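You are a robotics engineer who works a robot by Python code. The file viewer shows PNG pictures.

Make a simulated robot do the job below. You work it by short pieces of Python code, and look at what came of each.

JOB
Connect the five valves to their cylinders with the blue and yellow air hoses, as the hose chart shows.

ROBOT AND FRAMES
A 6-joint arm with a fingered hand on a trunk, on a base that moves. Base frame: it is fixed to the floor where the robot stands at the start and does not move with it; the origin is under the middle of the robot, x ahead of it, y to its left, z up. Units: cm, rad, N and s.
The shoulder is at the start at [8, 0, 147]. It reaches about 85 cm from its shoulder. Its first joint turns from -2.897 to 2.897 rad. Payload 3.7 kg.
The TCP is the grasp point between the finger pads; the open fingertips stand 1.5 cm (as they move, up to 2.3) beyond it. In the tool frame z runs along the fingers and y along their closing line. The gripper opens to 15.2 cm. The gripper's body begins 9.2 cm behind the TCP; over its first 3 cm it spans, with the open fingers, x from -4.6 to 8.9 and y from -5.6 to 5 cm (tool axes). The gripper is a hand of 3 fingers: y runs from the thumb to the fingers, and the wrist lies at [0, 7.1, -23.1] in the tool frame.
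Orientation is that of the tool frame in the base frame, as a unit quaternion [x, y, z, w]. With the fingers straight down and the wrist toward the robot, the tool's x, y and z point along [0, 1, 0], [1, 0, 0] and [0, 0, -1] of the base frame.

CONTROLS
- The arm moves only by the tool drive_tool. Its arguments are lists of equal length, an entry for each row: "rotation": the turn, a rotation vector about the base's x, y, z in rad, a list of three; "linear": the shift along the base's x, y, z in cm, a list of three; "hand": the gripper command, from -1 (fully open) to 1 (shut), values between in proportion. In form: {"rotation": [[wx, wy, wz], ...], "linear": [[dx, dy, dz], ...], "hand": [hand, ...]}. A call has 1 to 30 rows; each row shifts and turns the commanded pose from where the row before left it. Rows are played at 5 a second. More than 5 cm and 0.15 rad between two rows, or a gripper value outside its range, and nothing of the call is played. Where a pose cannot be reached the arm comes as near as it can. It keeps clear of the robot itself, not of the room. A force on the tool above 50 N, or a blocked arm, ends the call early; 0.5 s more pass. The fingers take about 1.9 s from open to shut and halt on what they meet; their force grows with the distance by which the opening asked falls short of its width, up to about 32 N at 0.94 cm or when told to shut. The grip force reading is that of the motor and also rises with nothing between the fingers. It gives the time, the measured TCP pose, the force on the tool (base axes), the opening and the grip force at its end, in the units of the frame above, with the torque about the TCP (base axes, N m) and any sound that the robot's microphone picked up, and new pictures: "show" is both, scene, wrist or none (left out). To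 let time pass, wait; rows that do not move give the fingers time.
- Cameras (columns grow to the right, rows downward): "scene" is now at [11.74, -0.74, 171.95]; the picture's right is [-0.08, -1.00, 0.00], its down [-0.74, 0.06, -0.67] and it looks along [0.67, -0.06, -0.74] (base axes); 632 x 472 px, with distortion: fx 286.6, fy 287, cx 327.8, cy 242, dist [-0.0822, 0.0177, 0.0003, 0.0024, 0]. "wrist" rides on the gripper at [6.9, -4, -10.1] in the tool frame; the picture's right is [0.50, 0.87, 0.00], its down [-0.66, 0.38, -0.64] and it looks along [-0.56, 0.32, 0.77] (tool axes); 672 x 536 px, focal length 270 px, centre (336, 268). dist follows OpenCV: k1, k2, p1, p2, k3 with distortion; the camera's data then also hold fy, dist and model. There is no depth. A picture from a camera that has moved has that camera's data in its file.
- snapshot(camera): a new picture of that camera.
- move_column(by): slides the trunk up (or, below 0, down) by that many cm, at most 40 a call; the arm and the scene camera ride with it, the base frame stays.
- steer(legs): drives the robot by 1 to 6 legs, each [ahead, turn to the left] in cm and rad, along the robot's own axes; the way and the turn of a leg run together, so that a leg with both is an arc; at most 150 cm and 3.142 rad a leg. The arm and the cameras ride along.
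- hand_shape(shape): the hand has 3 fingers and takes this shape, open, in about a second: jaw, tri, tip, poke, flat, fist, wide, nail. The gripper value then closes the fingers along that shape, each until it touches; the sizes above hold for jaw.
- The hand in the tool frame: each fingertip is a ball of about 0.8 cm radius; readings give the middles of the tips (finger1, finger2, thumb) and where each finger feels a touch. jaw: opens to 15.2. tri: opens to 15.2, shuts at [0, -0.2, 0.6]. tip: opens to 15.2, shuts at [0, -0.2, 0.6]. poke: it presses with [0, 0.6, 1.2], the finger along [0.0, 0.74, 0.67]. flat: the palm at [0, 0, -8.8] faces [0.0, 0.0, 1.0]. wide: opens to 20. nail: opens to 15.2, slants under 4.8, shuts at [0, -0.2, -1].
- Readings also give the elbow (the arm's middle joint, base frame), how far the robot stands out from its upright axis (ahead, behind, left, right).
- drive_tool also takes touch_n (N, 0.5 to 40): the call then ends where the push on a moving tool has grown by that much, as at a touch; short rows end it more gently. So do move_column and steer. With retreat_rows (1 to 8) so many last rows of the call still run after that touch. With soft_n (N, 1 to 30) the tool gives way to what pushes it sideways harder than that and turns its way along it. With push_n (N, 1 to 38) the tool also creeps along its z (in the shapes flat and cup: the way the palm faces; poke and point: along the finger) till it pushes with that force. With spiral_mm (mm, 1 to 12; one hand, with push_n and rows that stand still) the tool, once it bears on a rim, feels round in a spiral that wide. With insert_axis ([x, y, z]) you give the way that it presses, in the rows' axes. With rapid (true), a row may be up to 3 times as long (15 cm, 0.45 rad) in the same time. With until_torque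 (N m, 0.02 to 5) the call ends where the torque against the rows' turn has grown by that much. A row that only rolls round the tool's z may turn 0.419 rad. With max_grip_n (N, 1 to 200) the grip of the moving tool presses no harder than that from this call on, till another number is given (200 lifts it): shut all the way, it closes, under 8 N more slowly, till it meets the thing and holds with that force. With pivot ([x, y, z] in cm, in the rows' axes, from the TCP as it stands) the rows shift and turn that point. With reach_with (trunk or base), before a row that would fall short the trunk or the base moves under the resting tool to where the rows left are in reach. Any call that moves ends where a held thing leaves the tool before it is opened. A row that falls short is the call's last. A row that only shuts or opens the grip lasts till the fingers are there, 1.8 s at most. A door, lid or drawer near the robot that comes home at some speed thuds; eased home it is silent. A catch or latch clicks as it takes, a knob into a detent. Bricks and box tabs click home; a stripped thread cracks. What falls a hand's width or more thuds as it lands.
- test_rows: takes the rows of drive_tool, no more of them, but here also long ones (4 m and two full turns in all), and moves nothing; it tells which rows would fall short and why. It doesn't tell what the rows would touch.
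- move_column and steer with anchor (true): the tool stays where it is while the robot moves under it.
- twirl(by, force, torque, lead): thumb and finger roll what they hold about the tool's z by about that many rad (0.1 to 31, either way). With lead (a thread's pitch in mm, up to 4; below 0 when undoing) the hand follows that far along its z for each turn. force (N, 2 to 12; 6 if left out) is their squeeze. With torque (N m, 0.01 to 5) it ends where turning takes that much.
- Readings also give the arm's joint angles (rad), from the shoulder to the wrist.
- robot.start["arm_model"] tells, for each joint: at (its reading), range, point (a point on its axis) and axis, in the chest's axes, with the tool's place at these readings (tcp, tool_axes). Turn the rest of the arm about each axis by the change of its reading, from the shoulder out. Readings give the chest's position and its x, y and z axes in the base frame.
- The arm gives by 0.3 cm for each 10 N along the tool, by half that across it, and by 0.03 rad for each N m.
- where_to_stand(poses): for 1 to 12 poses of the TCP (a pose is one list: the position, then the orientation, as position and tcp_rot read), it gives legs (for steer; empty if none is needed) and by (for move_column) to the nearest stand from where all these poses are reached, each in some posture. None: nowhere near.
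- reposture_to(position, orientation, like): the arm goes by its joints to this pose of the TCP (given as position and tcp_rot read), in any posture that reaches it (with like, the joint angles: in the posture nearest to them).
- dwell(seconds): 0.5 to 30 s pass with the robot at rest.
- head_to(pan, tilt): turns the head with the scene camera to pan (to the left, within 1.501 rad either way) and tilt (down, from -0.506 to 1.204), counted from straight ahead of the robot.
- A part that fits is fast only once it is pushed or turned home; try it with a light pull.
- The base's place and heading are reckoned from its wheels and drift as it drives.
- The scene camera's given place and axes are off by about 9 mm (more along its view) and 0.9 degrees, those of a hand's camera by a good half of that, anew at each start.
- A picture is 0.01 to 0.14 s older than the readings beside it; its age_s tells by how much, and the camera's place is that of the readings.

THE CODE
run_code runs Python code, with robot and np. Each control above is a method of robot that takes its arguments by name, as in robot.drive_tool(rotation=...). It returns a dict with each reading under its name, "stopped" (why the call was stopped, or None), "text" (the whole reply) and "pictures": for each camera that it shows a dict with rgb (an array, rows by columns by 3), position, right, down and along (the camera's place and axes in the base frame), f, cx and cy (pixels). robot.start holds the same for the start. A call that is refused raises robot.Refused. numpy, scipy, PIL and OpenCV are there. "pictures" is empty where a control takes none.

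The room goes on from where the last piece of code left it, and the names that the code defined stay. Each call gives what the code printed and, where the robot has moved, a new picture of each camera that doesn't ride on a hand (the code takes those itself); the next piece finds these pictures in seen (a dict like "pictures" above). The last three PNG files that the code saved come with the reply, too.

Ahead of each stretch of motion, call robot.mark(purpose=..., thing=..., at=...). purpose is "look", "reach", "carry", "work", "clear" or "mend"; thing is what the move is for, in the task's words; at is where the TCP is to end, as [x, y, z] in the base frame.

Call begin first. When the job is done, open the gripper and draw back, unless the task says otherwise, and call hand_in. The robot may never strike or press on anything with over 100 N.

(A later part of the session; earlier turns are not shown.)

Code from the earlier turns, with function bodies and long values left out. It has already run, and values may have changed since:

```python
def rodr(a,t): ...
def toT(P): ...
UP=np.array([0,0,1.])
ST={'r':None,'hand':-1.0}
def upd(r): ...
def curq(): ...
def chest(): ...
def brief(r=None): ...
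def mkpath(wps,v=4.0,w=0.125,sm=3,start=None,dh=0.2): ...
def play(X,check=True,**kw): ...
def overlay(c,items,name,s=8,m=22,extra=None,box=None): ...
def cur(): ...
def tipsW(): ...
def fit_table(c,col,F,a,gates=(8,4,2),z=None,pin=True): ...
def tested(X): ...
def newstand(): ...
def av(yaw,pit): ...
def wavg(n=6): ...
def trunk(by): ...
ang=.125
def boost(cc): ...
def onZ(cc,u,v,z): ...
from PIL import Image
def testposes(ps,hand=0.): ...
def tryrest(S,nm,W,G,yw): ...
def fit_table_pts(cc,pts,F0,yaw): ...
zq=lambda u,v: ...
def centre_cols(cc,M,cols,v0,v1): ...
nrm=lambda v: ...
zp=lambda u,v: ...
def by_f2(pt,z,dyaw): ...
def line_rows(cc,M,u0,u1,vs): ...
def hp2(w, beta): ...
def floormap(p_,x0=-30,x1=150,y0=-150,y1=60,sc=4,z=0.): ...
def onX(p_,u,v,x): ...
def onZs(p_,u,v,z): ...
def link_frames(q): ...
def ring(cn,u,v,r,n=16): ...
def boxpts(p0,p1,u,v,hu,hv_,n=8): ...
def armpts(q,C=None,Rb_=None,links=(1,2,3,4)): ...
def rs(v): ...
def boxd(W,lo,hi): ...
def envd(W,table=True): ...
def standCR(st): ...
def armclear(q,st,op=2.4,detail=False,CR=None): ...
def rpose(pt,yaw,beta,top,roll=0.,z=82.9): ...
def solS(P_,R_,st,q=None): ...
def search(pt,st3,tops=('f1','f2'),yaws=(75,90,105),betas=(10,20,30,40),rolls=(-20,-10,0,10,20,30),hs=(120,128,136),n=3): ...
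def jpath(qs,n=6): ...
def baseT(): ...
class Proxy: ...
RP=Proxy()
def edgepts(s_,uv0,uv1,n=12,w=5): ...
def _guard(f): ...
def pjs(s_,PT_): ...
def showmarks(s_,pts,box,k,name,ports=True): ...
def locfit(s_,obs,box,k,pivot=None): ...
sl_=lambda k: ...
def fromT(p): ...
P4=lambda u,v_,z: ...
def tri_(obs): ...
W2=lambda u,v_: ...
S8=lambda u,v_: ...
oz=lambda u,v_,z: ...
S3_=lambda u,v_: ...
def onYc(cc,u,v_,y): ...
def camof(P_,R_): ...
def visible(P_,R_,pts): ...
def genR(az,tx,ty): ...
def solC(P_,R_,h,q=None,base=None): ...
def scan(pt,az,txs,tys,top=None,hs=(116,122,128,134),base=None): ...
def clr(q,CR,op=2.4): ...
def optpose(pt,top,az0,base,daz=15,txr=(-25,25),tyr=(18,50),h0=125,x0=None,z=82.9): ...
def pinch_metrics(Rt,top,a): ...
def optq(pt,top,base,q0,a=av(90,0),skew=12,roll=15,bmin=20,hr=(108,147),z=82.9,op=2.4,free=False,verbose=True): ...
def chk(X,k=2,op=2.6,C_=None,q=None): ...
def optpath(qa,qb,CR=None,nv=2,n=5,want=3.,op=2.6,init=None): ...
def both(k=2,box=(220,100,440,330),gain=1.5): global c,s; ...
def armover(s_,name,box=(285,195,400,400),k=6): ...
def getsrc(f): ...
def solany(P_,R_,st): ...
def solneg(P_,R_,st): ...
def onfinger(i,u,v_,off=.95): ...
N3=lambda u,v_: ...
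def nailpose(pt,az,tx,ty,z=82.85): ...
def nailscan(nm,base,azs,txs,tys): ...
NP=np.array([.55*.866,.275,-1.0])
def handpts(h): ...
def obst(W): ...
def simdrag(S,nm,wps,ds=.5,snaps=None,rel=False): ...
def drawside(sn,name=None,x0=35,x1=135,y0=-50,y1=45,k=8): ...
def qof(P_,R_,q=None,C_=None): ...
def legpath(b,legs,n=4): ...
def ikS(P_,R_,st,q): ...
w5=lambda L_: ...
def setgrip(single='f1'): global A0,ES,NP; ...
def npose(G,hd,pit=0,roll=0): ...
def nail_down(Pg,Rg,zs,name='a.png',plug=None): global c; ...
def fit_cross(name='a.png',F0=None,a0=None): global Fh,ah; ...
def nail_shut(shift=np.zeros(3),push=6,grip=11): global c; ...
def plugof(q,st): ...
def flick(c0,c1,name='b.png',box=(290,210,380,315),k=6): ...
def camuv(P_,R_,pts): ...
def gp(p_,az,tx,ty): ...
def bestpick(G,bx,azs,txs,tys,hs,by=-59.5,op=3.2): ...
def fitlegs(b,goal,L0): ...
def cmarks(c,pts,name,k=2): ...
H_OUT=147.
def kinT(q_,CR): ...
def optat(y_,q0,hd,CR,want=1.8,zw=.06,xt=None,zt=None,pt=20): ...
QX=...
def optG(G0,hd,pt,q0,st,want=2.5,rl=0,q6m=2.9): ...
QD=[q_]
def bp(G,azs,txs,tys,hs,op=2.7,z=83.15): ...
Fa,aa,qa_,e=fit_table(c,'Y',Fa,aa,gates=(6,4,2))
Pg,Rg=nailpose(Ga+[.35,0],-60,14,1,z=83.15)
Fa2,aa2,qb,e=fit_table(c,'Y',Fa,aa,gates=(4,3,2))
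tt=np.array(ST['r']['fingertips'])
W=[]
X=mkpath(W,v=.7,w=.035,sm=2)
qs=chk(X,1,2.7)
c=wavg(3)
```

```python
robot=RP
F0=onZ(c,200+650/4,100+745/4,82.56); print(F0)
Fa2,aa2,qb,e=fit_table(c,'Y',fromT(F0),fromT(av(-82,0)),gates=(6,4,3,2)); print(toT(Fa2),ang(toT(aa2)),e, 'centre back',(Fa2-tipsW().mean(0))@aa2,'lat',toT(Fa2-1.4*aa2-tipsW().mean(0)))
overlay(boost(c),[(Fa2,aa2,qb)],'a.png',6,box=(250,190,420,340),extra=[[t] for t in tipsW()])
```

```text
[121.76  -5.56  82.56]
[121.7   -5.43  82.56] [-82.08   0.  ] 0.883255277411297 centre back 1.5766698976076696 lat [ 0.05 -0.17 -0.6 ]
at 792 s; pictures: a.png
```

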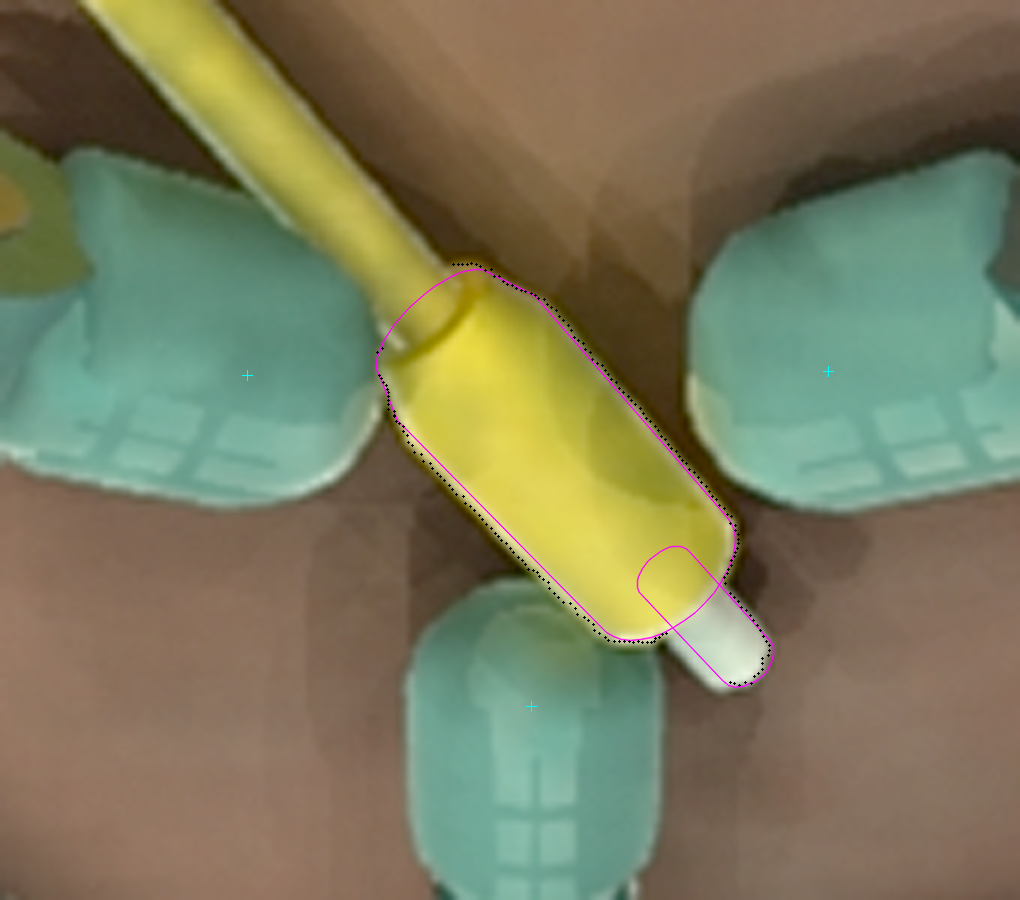

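```python
robot=RP
robot.mark(purpose='reach',thing='last yellow hose behind the board',at=cur()[0].tolist())
P,R=cur(); sh=fromT(np.array([-.35,-.07,-.12])); w_=UP*np.radians(3)
print(ikS(P+sh,rodr(UP,np.radians(3))@R,(*baseT(),chest()[0][2]),curq()))
r=upd(robot.drive_tool(rotation=[list(w_/2)]*2+[[0,0,0]]*3,linear=[list(sh/2)]*2+[[0,0,0]]*3,hand=[ST['hand']]*3+[1.]*2,push_n=6,max_grip_n=5)); ST['hand']=1.; brief()
r=upd(robot.drive_tool(rotation=[[0,0,0]]*3,linear=[[0,0,0]]*3,hand=[1.]*3,max_grip_n=10)); brief()
c=wavg(3); print(toT(tipsW())); fit_cross('a.png',NP+1.3*A0+[0,0,.1],A0)
```

```text
(array([-1.26,  0.77,  0.65,  0.69, -1.06,  2.01]), np.float64(0.0), 'arm-wall', np.float64(1.2))
t 793.4 stop None P [117.083, -31.322, 81.76] F [1.3, 0.12, 2.8] w 1.92 ff 5.1 q [-1.258, 0.785, 0.0, 0.62, 0.691, -1.037, 2.004] chest z 133.95
   mean force [0.9, -0.71, 4.49]
   fingertips [[1.61, 0.83, -1.14], [-1.3, 0.79, -1.14], [0.04, -1.66, -1.11]]
   touch [[1.25, 0.73, -0.72], [-0.7, 1.0, -1.18], [0.53, -1.12, -0.94]]
   joints allow a turn about the tool's z of [0.698, -0.175]
t 794.3 stop None P [117.053, -31.332, 81.75] F [1.5, -0.28, 3.2] w 1.68 ff 10.5 q [-1.258, 0.785, 0.0, 0.618, 0.691, -1.035, 2.002] chest z 133.95
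   mean force [1.15, -0.19, 2.95]
   fingertips [[1.52, 0.87, -1.15], [-1.09, 0.6, -1.25], [-0.05, -1.45, -1.04]]
   touch [[1.16, 0.71, -0.92], [-0.58, 0.76, -1.05], [0.33, -1.08, -1.02]]
   joints allow a turn about the tool's z of [0.698, -0.175]
[[122.89  -3.7   82.83]
 [120.58  -4.92  83.04]
 [120.3   -2.64  82.88]]
pitch in hand -2.9 axis below tips [-0.05  0.11 -0.22] back [1.33 0.45 2.73] touch dz [0.23, 0.2, 0.02] 119 29
at 794 s; pictures: scene, a.png
```

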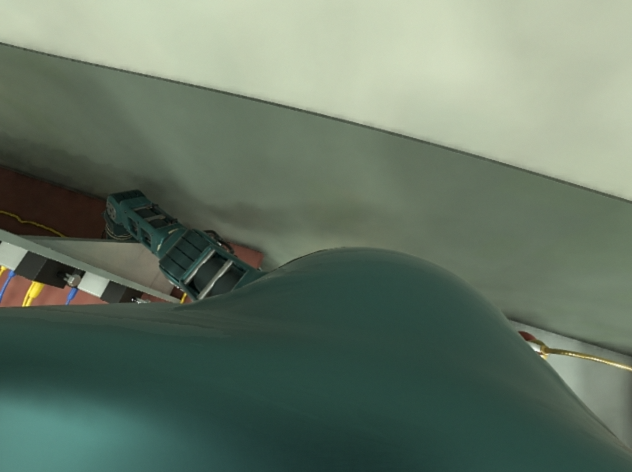

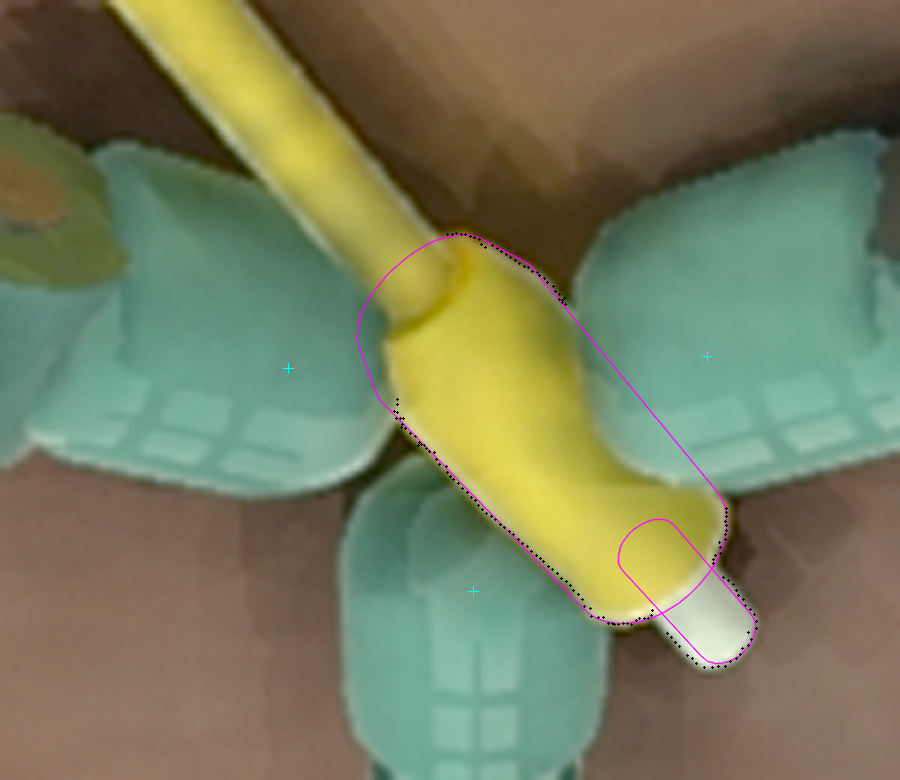

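```python
robot=RP
c_pick=c
robot.mark(purpose='carry',thing='last yellow hose',at=fromT(np.array([120,-28.5,97.])).tolist())
r=trunk(H_OUT-chest()[0][2])
c=wavg(3); fit_cross('a.png'); flick(c_pick,c)
X=mkpath([(P_,R_,None) for P_,R_ in jpath([curq(),np.array([-1.295,.82,.9,.56,-1.3,2.23])]+QX[2:],4)],v=2.6,w=.1)
qs=chk(X,2,2.)
```

```text
t 796.4 stop None P [116.913, -31.314, 94.58] F [0.51, -0.39, 0.4] w 1.4 ff 10.3 q [-1.258, 0.78, 0.0, 0.627, 0.691, -1.042, 2.007] chest z 146.77
   fingertips [[1.43, 0.96, -0.92], [-0.99, 0.58, -1.11], [-0.05, -1.45, -1.04]]
   touch [[1.03, 0.73, -1.02], [-0.44, 0.87, -0.86], [0.46, -0.95, -0.92]]
pitch in hand 0.4 axis below tips [0.02 0.21 0.15] back [1.34 0.64 2.88] touch dz [-0.1, 0.25, 0.12] 115 33
0 [-1.26  0.78  0.62  0.69 -1.04  2.01] 0.0 [121.   -3.8  94.6] arm-wall 1.3
2 [-1.27  0.79  0.71  0.65 -1.12  2.08] 0.0 [120.9  -3.2  97. ] arm-wall 1.5
4 [-1.29  0.81  0.86  0.57 -1.27  2.2 ] 0.0 [120.8  -2.6 101.8] arm-wall 2.2
6 [-1.3   0.82  1.    0.45 -1.46  2.33] 0.0 [122.   -4.7 105.5] hand-gusset 2.4
8 [-1.3   0.78  1.19  0.32 -1.65  2.45] 0.0 [123.6  -8.6 107.7] hand-wall 1.8
10 [-1.3   0.63  1.49  0.21 -1.78  2.54] 0.0 [124.1 -13.4 108. ] hand-wall 1.6
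12 [-1.31  0.49  1.7   0.13 -1.81  2.6 ] 0.0 [124.1 -17.9 106.5] hand-wall 1.9
14 [-1.3   0.34  1.82  0.08 -1.75  2.64] 0.0 [123.7 -21.7 103.4] hand-gusset 1.6
16 [-1.28  0.18  1.91  0.11 -1.64  2.72] 0.0 [122.3 -24.9  99.9] hand-wall 2.3
18 [-1.25  0.04  1.99  0.16 -1.52  2.79] 0.0 [120.5 -27.6  97.2] hand-wall 2.8
19 [-1.25  0.01  2.    0.17 -1.49  2.8 ] 0.0 [120.1 -28.2  96.8] hand-wall 2.9
at 796 s; pictures: scene, a.png, b.png
```

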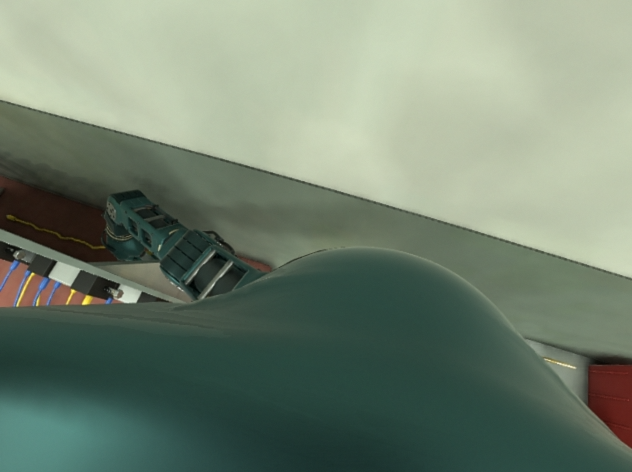

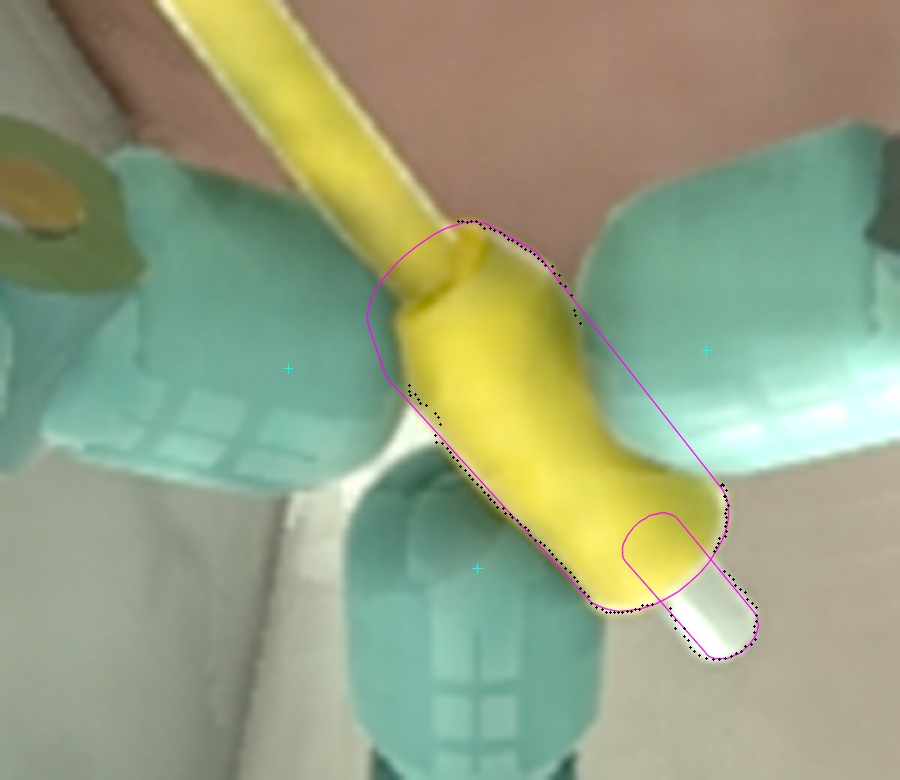

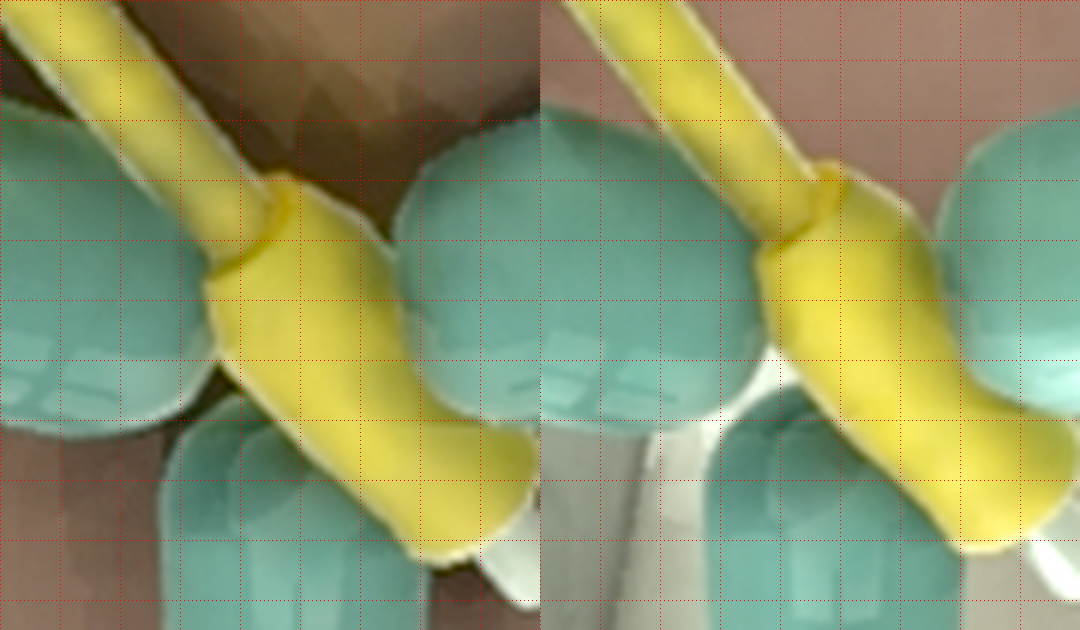

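```python
robot=RP
c_old=c
r=upd(robot.dwell(seconds=2.0)); brief()
c=wavg(3); fit_cross('a.png'); flick(c_old,c)
```

```text
t 798.4 stop None P [116.913, -31.304, 94.61] F [-1.1, -0.32, -0.5] w 1.4 ff 9.5 q [-1.258, 0.78, 0.0, 0.627, 0.691, -1.042, 2.009] chest z 146.78
   mean force [0.14, -0.03, -0.14]
   fingertips [[1.43, 0.96, -0.92], [-0.99, 0.58, -1.11], [0.02, -1.45, -1.11]]
   touch [[0.97, 0.66, -1.0], [-0.54, 0.79, -0.99], [0.33, -0.93, -0.93]]
pitch in hand -0.1 axis below tips [-0.01  0.18  0.18] back [1.33 0.62 2.89] touch dz [-0.08, 0.12, 0.18] 112 32
at 798 s; pictures: scene, a.png, b.png
```

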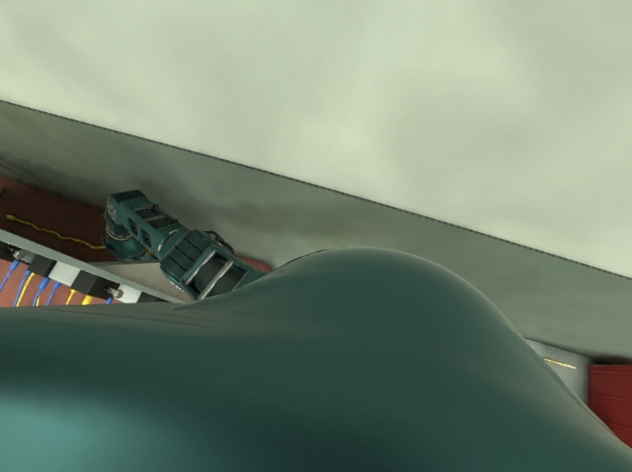

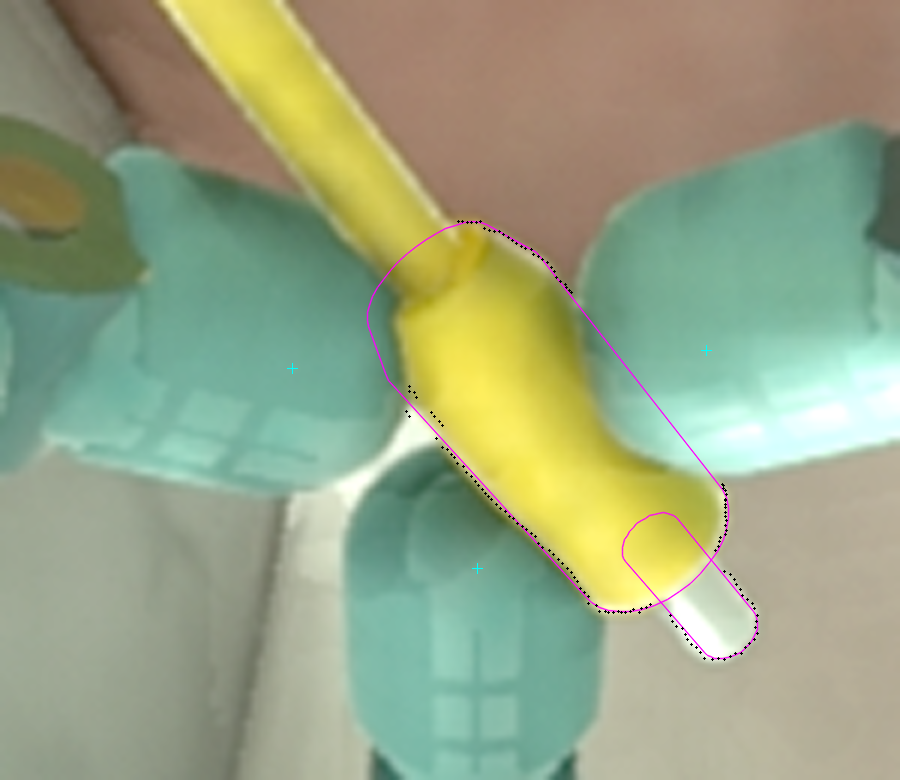

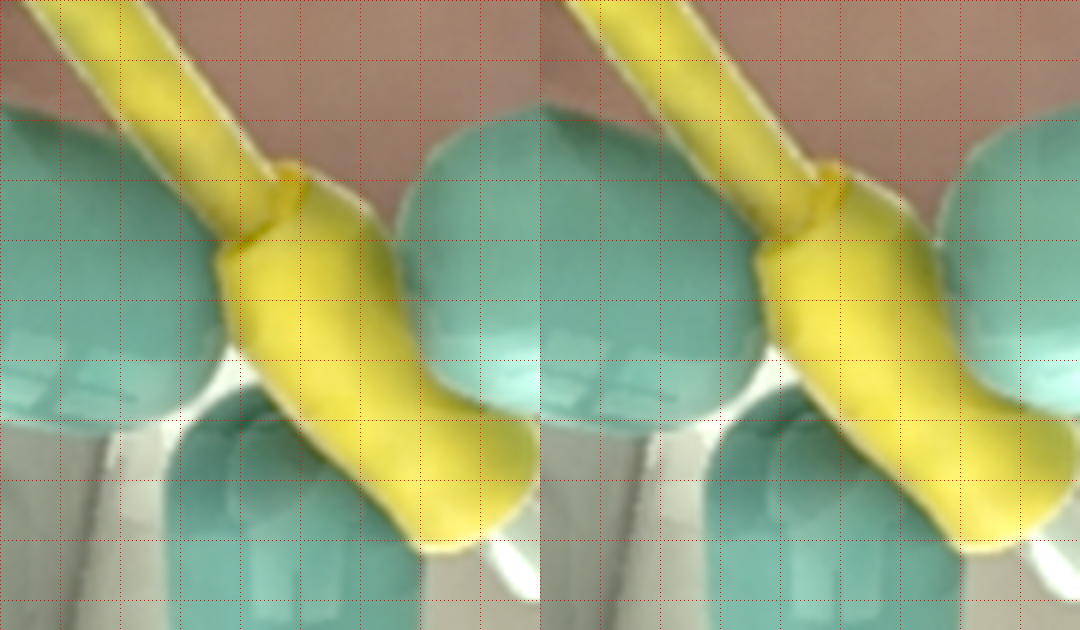

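```python
robot=RP
c_old=c
r=play(tested(X)); brief()
both(); fit_cross('c.png'); flick(c_old,c)
```

```text
t 802.5 stop None P [110.618, -54.827, 96.69] F [0.92, -1.19, 0.1] w 1.4 ff 10.1 q [-1.246, 0.012, 0.0, 1.995, 0.164, -1.494, 2.794] chest z 146.78
   fingertips [[1.43, 0.96, -0.92], [-0.99, 0.58, -1.11], [0.02, -1.45, -1.11]]
   touch [[1.05, 0.7, -1.04], [-0.53, 0.75, -0.9], [0.48, -1.03, -0.94]]
   joints allow a turn about the tool's z of [0.175, -1.047]
pitch in hand -0.2 axis below tips [-0.21 -0.02 -0.02] back [1.16 0.47 2.73] touch dz [-0.12, 0.21, 0.17] 107 32
at 803 s; pictures: scene, a.png, c.png, b.png
```

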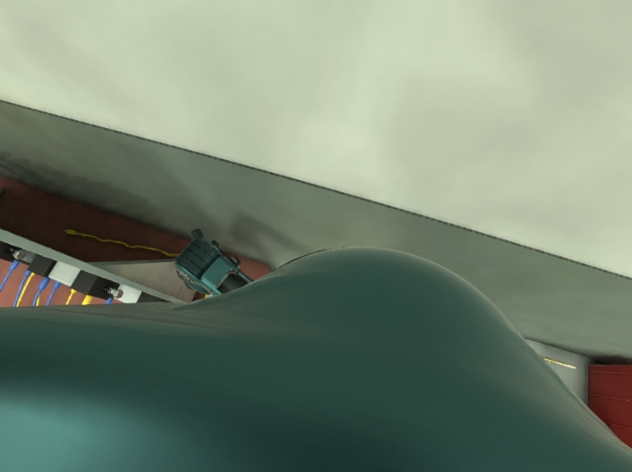

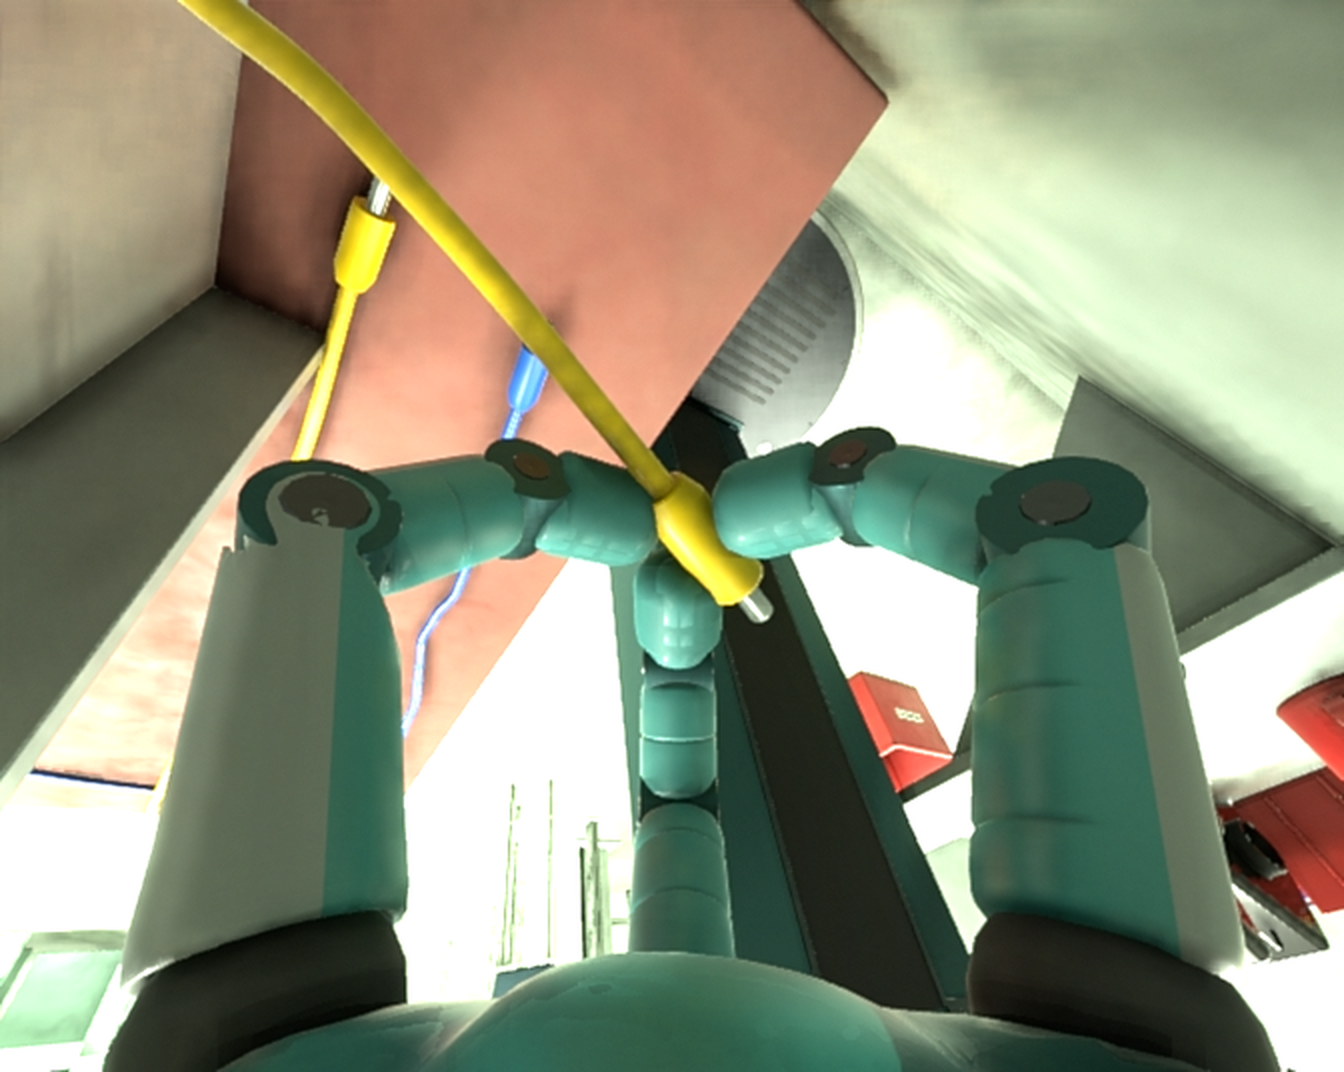

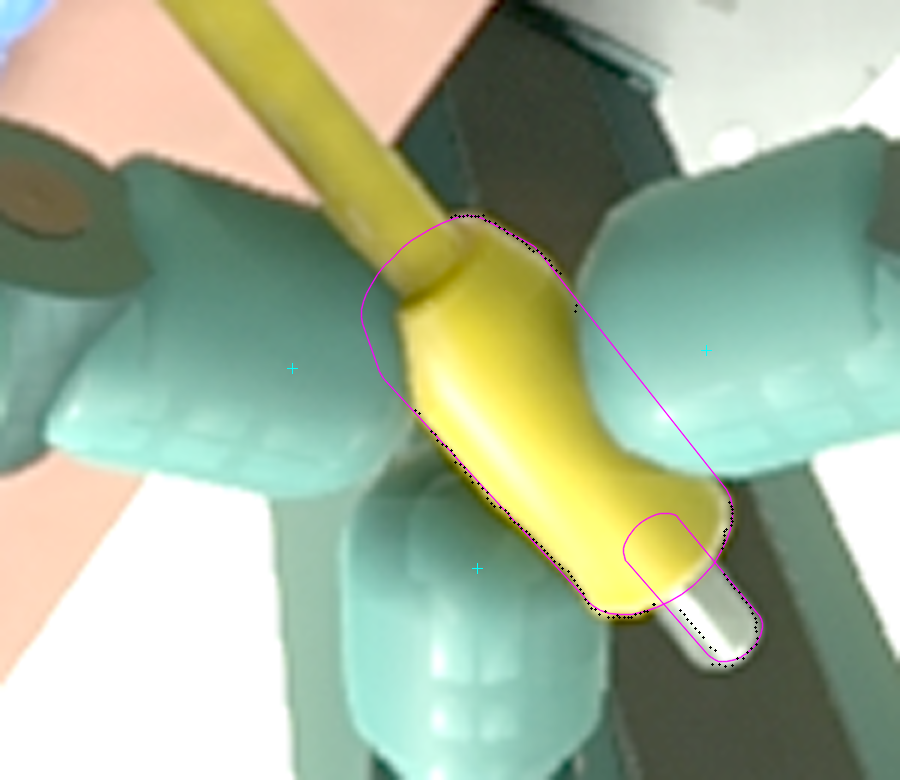

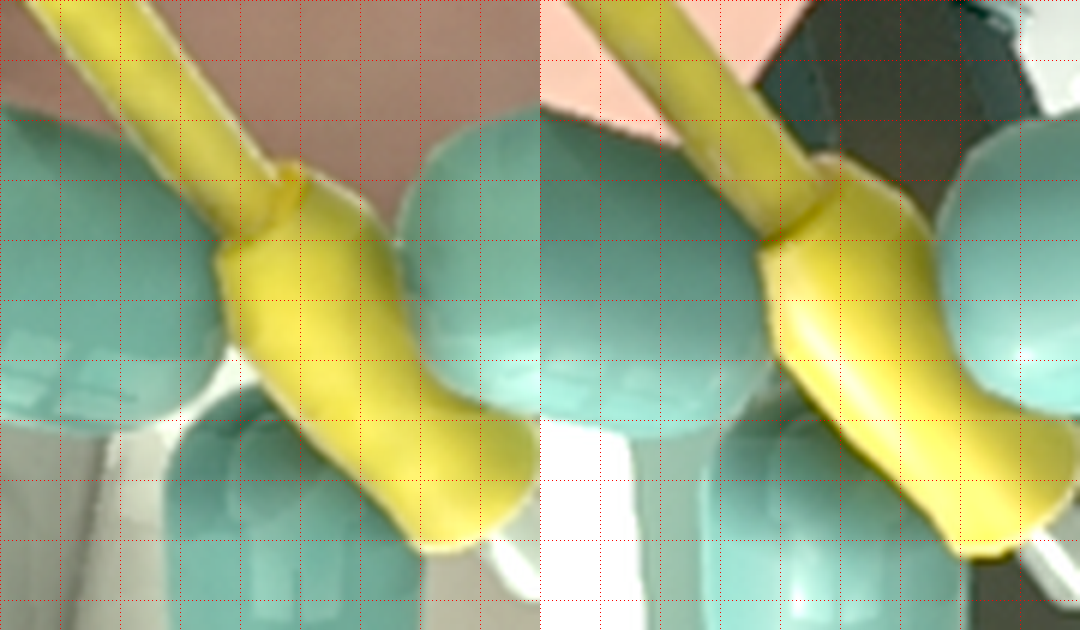

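```python
robot=RP
c_old=c
b=baseT(); LEGS=[[-6,0],[-17.6,.275],[-11,-.27]]
qq_=curq(); P,R=cur()
for bb in legpath(b,LEGS,2):
    o=ikS(P,R,(*bb,chest()[0][2]),qq_); qq_=o[0]; print(bb.round(1),o)
    assert o[1]<.1
r=upd(robot.steer(legs=LEGS,anchor=True)); newstand(); brief(); print(baseT())
both(box=(130,100,350,330)); flick(c_old,c,'c.png')
st=(*baseT(),chest()[0][2])
q1_=optG(np.array([112.3,-30,97.5]),-136,8,QD[1],st,want=3.2); q2_=optG(np.array([104,-26,97]),-155,12,QD[2],st,want=3.)
X=mkpath([(P_,R_,None) for P_,R_ in jpath([curq(),q1_,q2_],3)],v=2.2,w=.1)
qs=chk(X,2,2.)
```

```text
[ 99.2 -59.1  -0.3] (array([-1.15,  0.04,  1.96,  0.21, -1.51,  2.7 ]), np.float64(0.0), 'hand-wall', np.float64(2.9))
[ 96.2 -59.1  -0.3] (array([-1.06,  0.08,  1.91,  0.25, -1.52,  2.63]), np.float64(0.0), 'hand-wall', np.float64(2.9))
[ 87.5 -59.6   7.6] (array([-0.7 ,  0.22,  1.73,  0.35, -1.53,  2.42]), np.float64(0.0), 'hand-wall', np.float64(2.9))
[ 78.8 -61.4  15.5] (array([-0.43,  0.42,  1.42,  0.41, -1.48,  2.25]), np.float64(0.0), 'hand-wall', np.float64(2.9))
[ 73.5 -62.5   7.8] (array([-0.53,  0.6 ,  1.1 ,  0.42, -1.37,  2.17]), np.float64(0.0), 'hand-wall', np.float64(2.9))
[ 68.  -62.9   0. ] (array([-0.62,  0.87,  0.58,  0.47, -1.16,  2.01]), np.float64(0.0), 'hand-wall', np.float64(2.9))
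t 811.3 stop None P [110.392, -55.09, 96.61] F [0.31, -0.7, 0.2] w 1.39 ff 10.0 q [-0.616, 0.888, 0.0, 0.529, 0.483, -1.129, 2.0] chest z 146.76
   fingertips [[1.43, 0.96, -0.92], [-0.99, 0.58, -1.11], [0.02, -1.45, -1.11]]
   touch [[0.99, 0.66, -1.0], [-0.36, 0.74, -0.92], [0.33, -1.03, -0.86]]
[ 67.43 -63.4    0.36]
[-0.66  0.54  1.2   0.39 -1.3   2.52] (array([112.3, -30. ,  97.5]), array([-136.,    8.]), np.float64(0.0)) hand-board 3.8
[-0.81  0.44  1.34  0.32 -1.27  2.9 ] (array([104., -26.,  97.]), array([-146.,   11.]), np.float64(-6.0)) hand-cyl 3.0
0 [-0.61  0.88  0.54  0.48 -1.13  2.  ] 0.0 [120.  -28.4  96.6] hand-wall 3.1
2 [-0.63  0.77  0.76  0.45 -1.2   2.16] 0.0 [118.  -28.5  96.3] hand-wall 4.3
4 [-0.66  0.6   1.08  0.4  -1.27  2.43] 0.0 [113.7 -29.1  96.3] hand-board 3.6
6 [-0.71  0.51  1.24  0.37 -1.3   2.63] 0.0 [109.7 -28.3  96.3] hand-board 2.6
8 [-0.78  0.46  1.31  0.33 -1.28  2.81] 0.0 [105.7 -26.4  96.1] hand-board 2.4
10 [-0.81  0.44  1.34  0.32 -1.27  2.9 ] 0.0 [103.8 -25.5  96.1] hand-cyl 2.9
10 [-0.81  0.44  1.34  0.32 -1.27  2.9 ] 0.0 [103.8 -25.5  96.1] hand-cyl 2.9
at 811 s; pictures: scene, a.png, b.png, c.png
```

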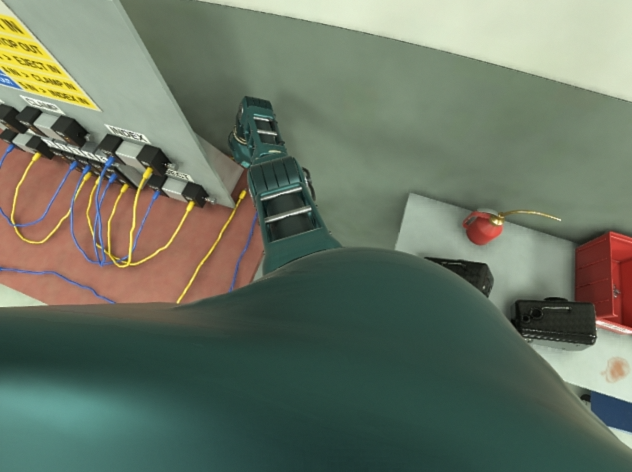

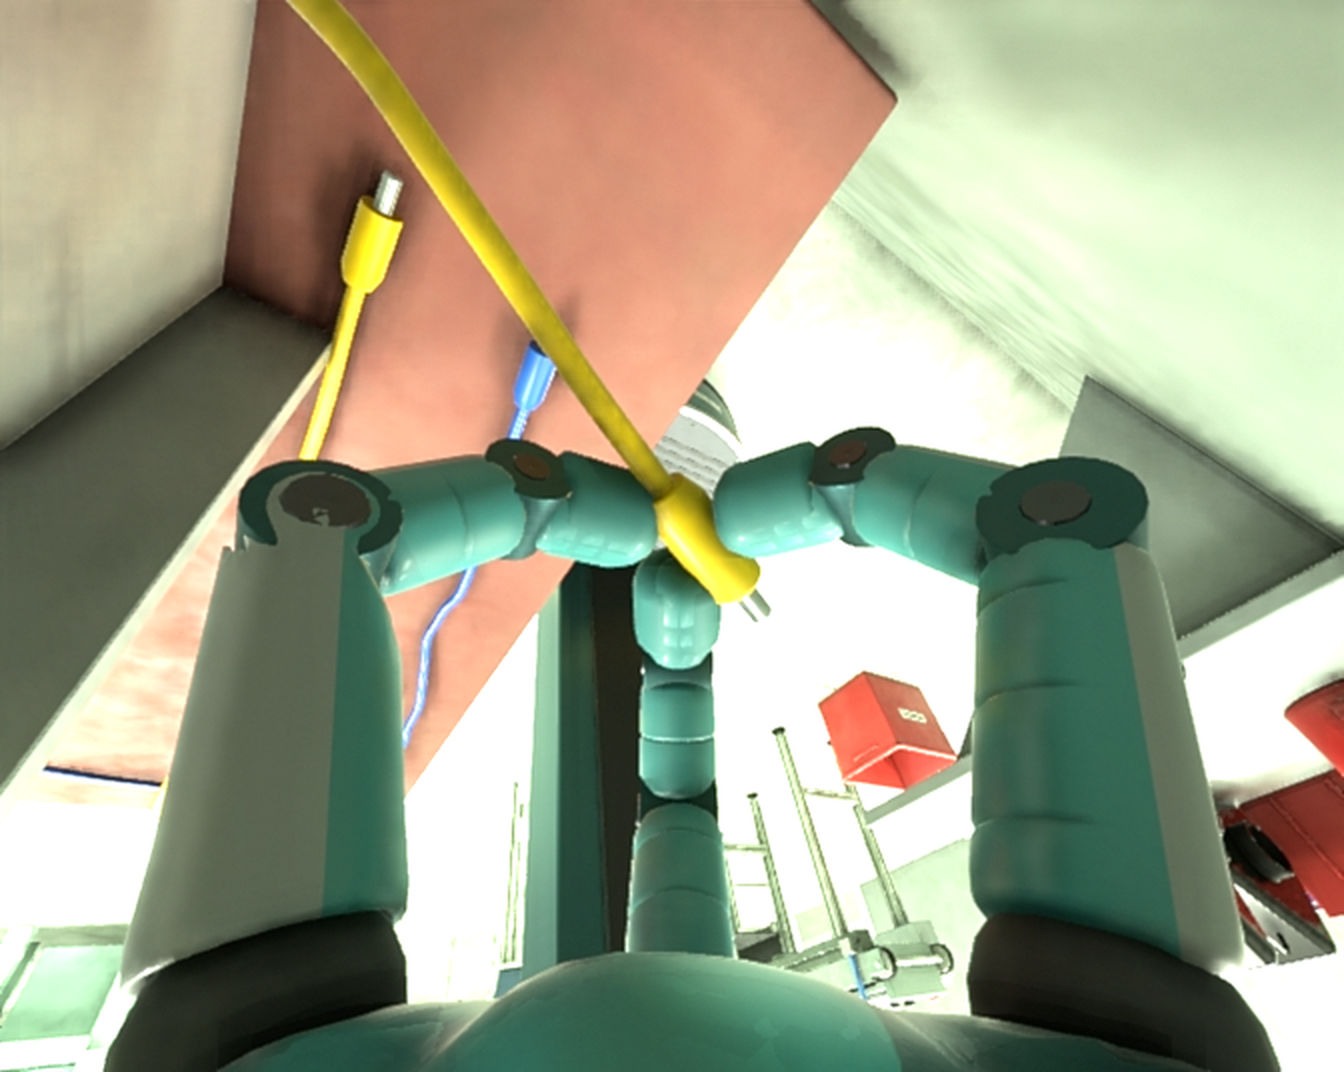

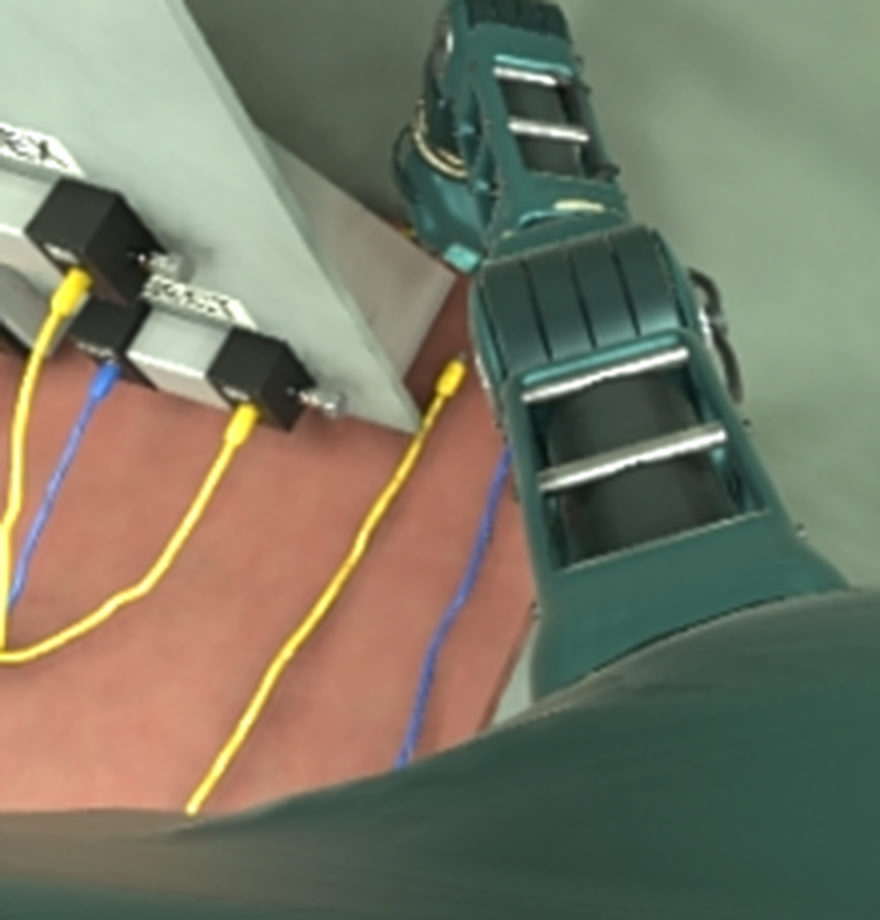

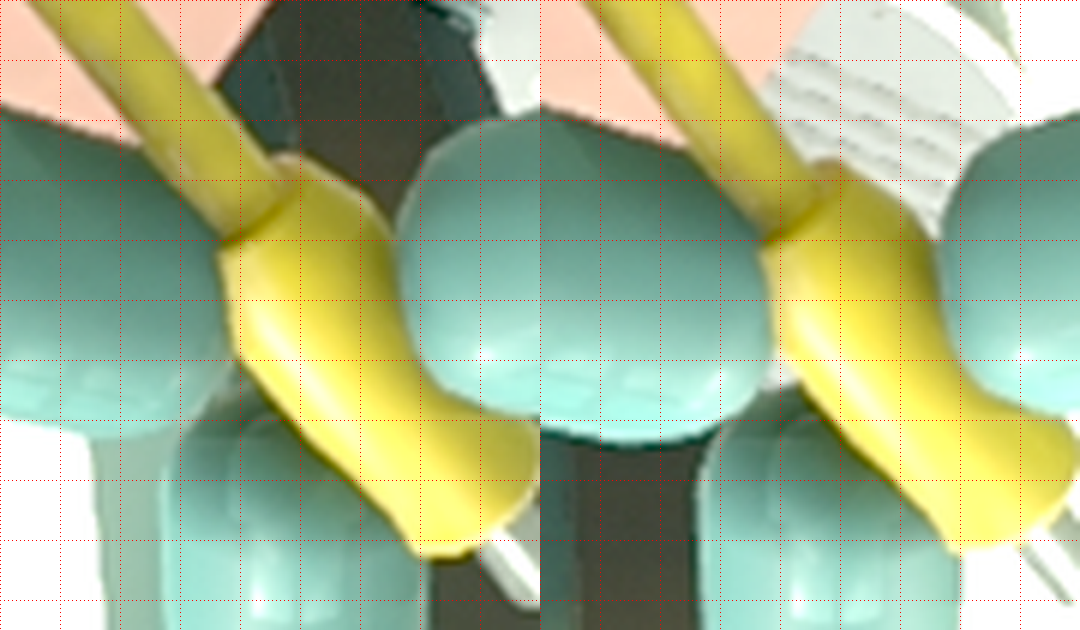

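```python
robot=RP
robot.mark(purpose='carry',thing='last yellow hose',at=fromT(np.array([51,-8,77.])).tolist())
r=play(tested(X)); brief()
c_old=c
r=upd(robot.steer(legs=[[-25,0]])); newstand(); brief(); print(baseT())
both(box=(150,90,350,300)); print(plugof(curq(),(*baseT(),chest()[0][2]))); flick(c_old,c,'c.png')
```

```text
t 813.8 stop None P [95.253, -48.256, 96.09] F [0.8, 0.01, -0.4] w 1.4 ff 10.0 q [-0.812, 0.442, 0.0, 1.34, 0.321, -1.272, 2.896] chest z 146.76
   fingertips [[1.43, 0.96, -0.92], [-0.99, 0.58, -1.11], [0.02, -1.45, -1.11]]
   touch [[1.04, 0.67, -1.04], [-0.54, 0.84, -0.86], [0.41, -0.93, -0.93]]
   joints allow a turn about the tool's z of [0.0, -1.571]
t 816.3 stop None P [71.323, -42.847, 96.13] F [-0.11, 0.6, -0.1] w 1.41 ff 10.6 q [-0.812, 0.443, 0.0, 1.335, 0.323, -1.272, 2.894] chest z 146.63
   fingertips [[1.49, 0.91, -1.13], [-0.99, 0.58, -1.11], [0.02, -1.45, -1.11]]
   touch [[0.96, 0.72, -0.93], [-0.45, 0.82, -0.94], [0.43, -1.01, -0.92]]
[ 43.02 -63.07   0.19]
(array([ 79.7, -25.7,  96.8]), array([-146.,   12.]), np.float64(-6.0))
at 816 s; pictures: scene, a.png, b.png, c.png
```

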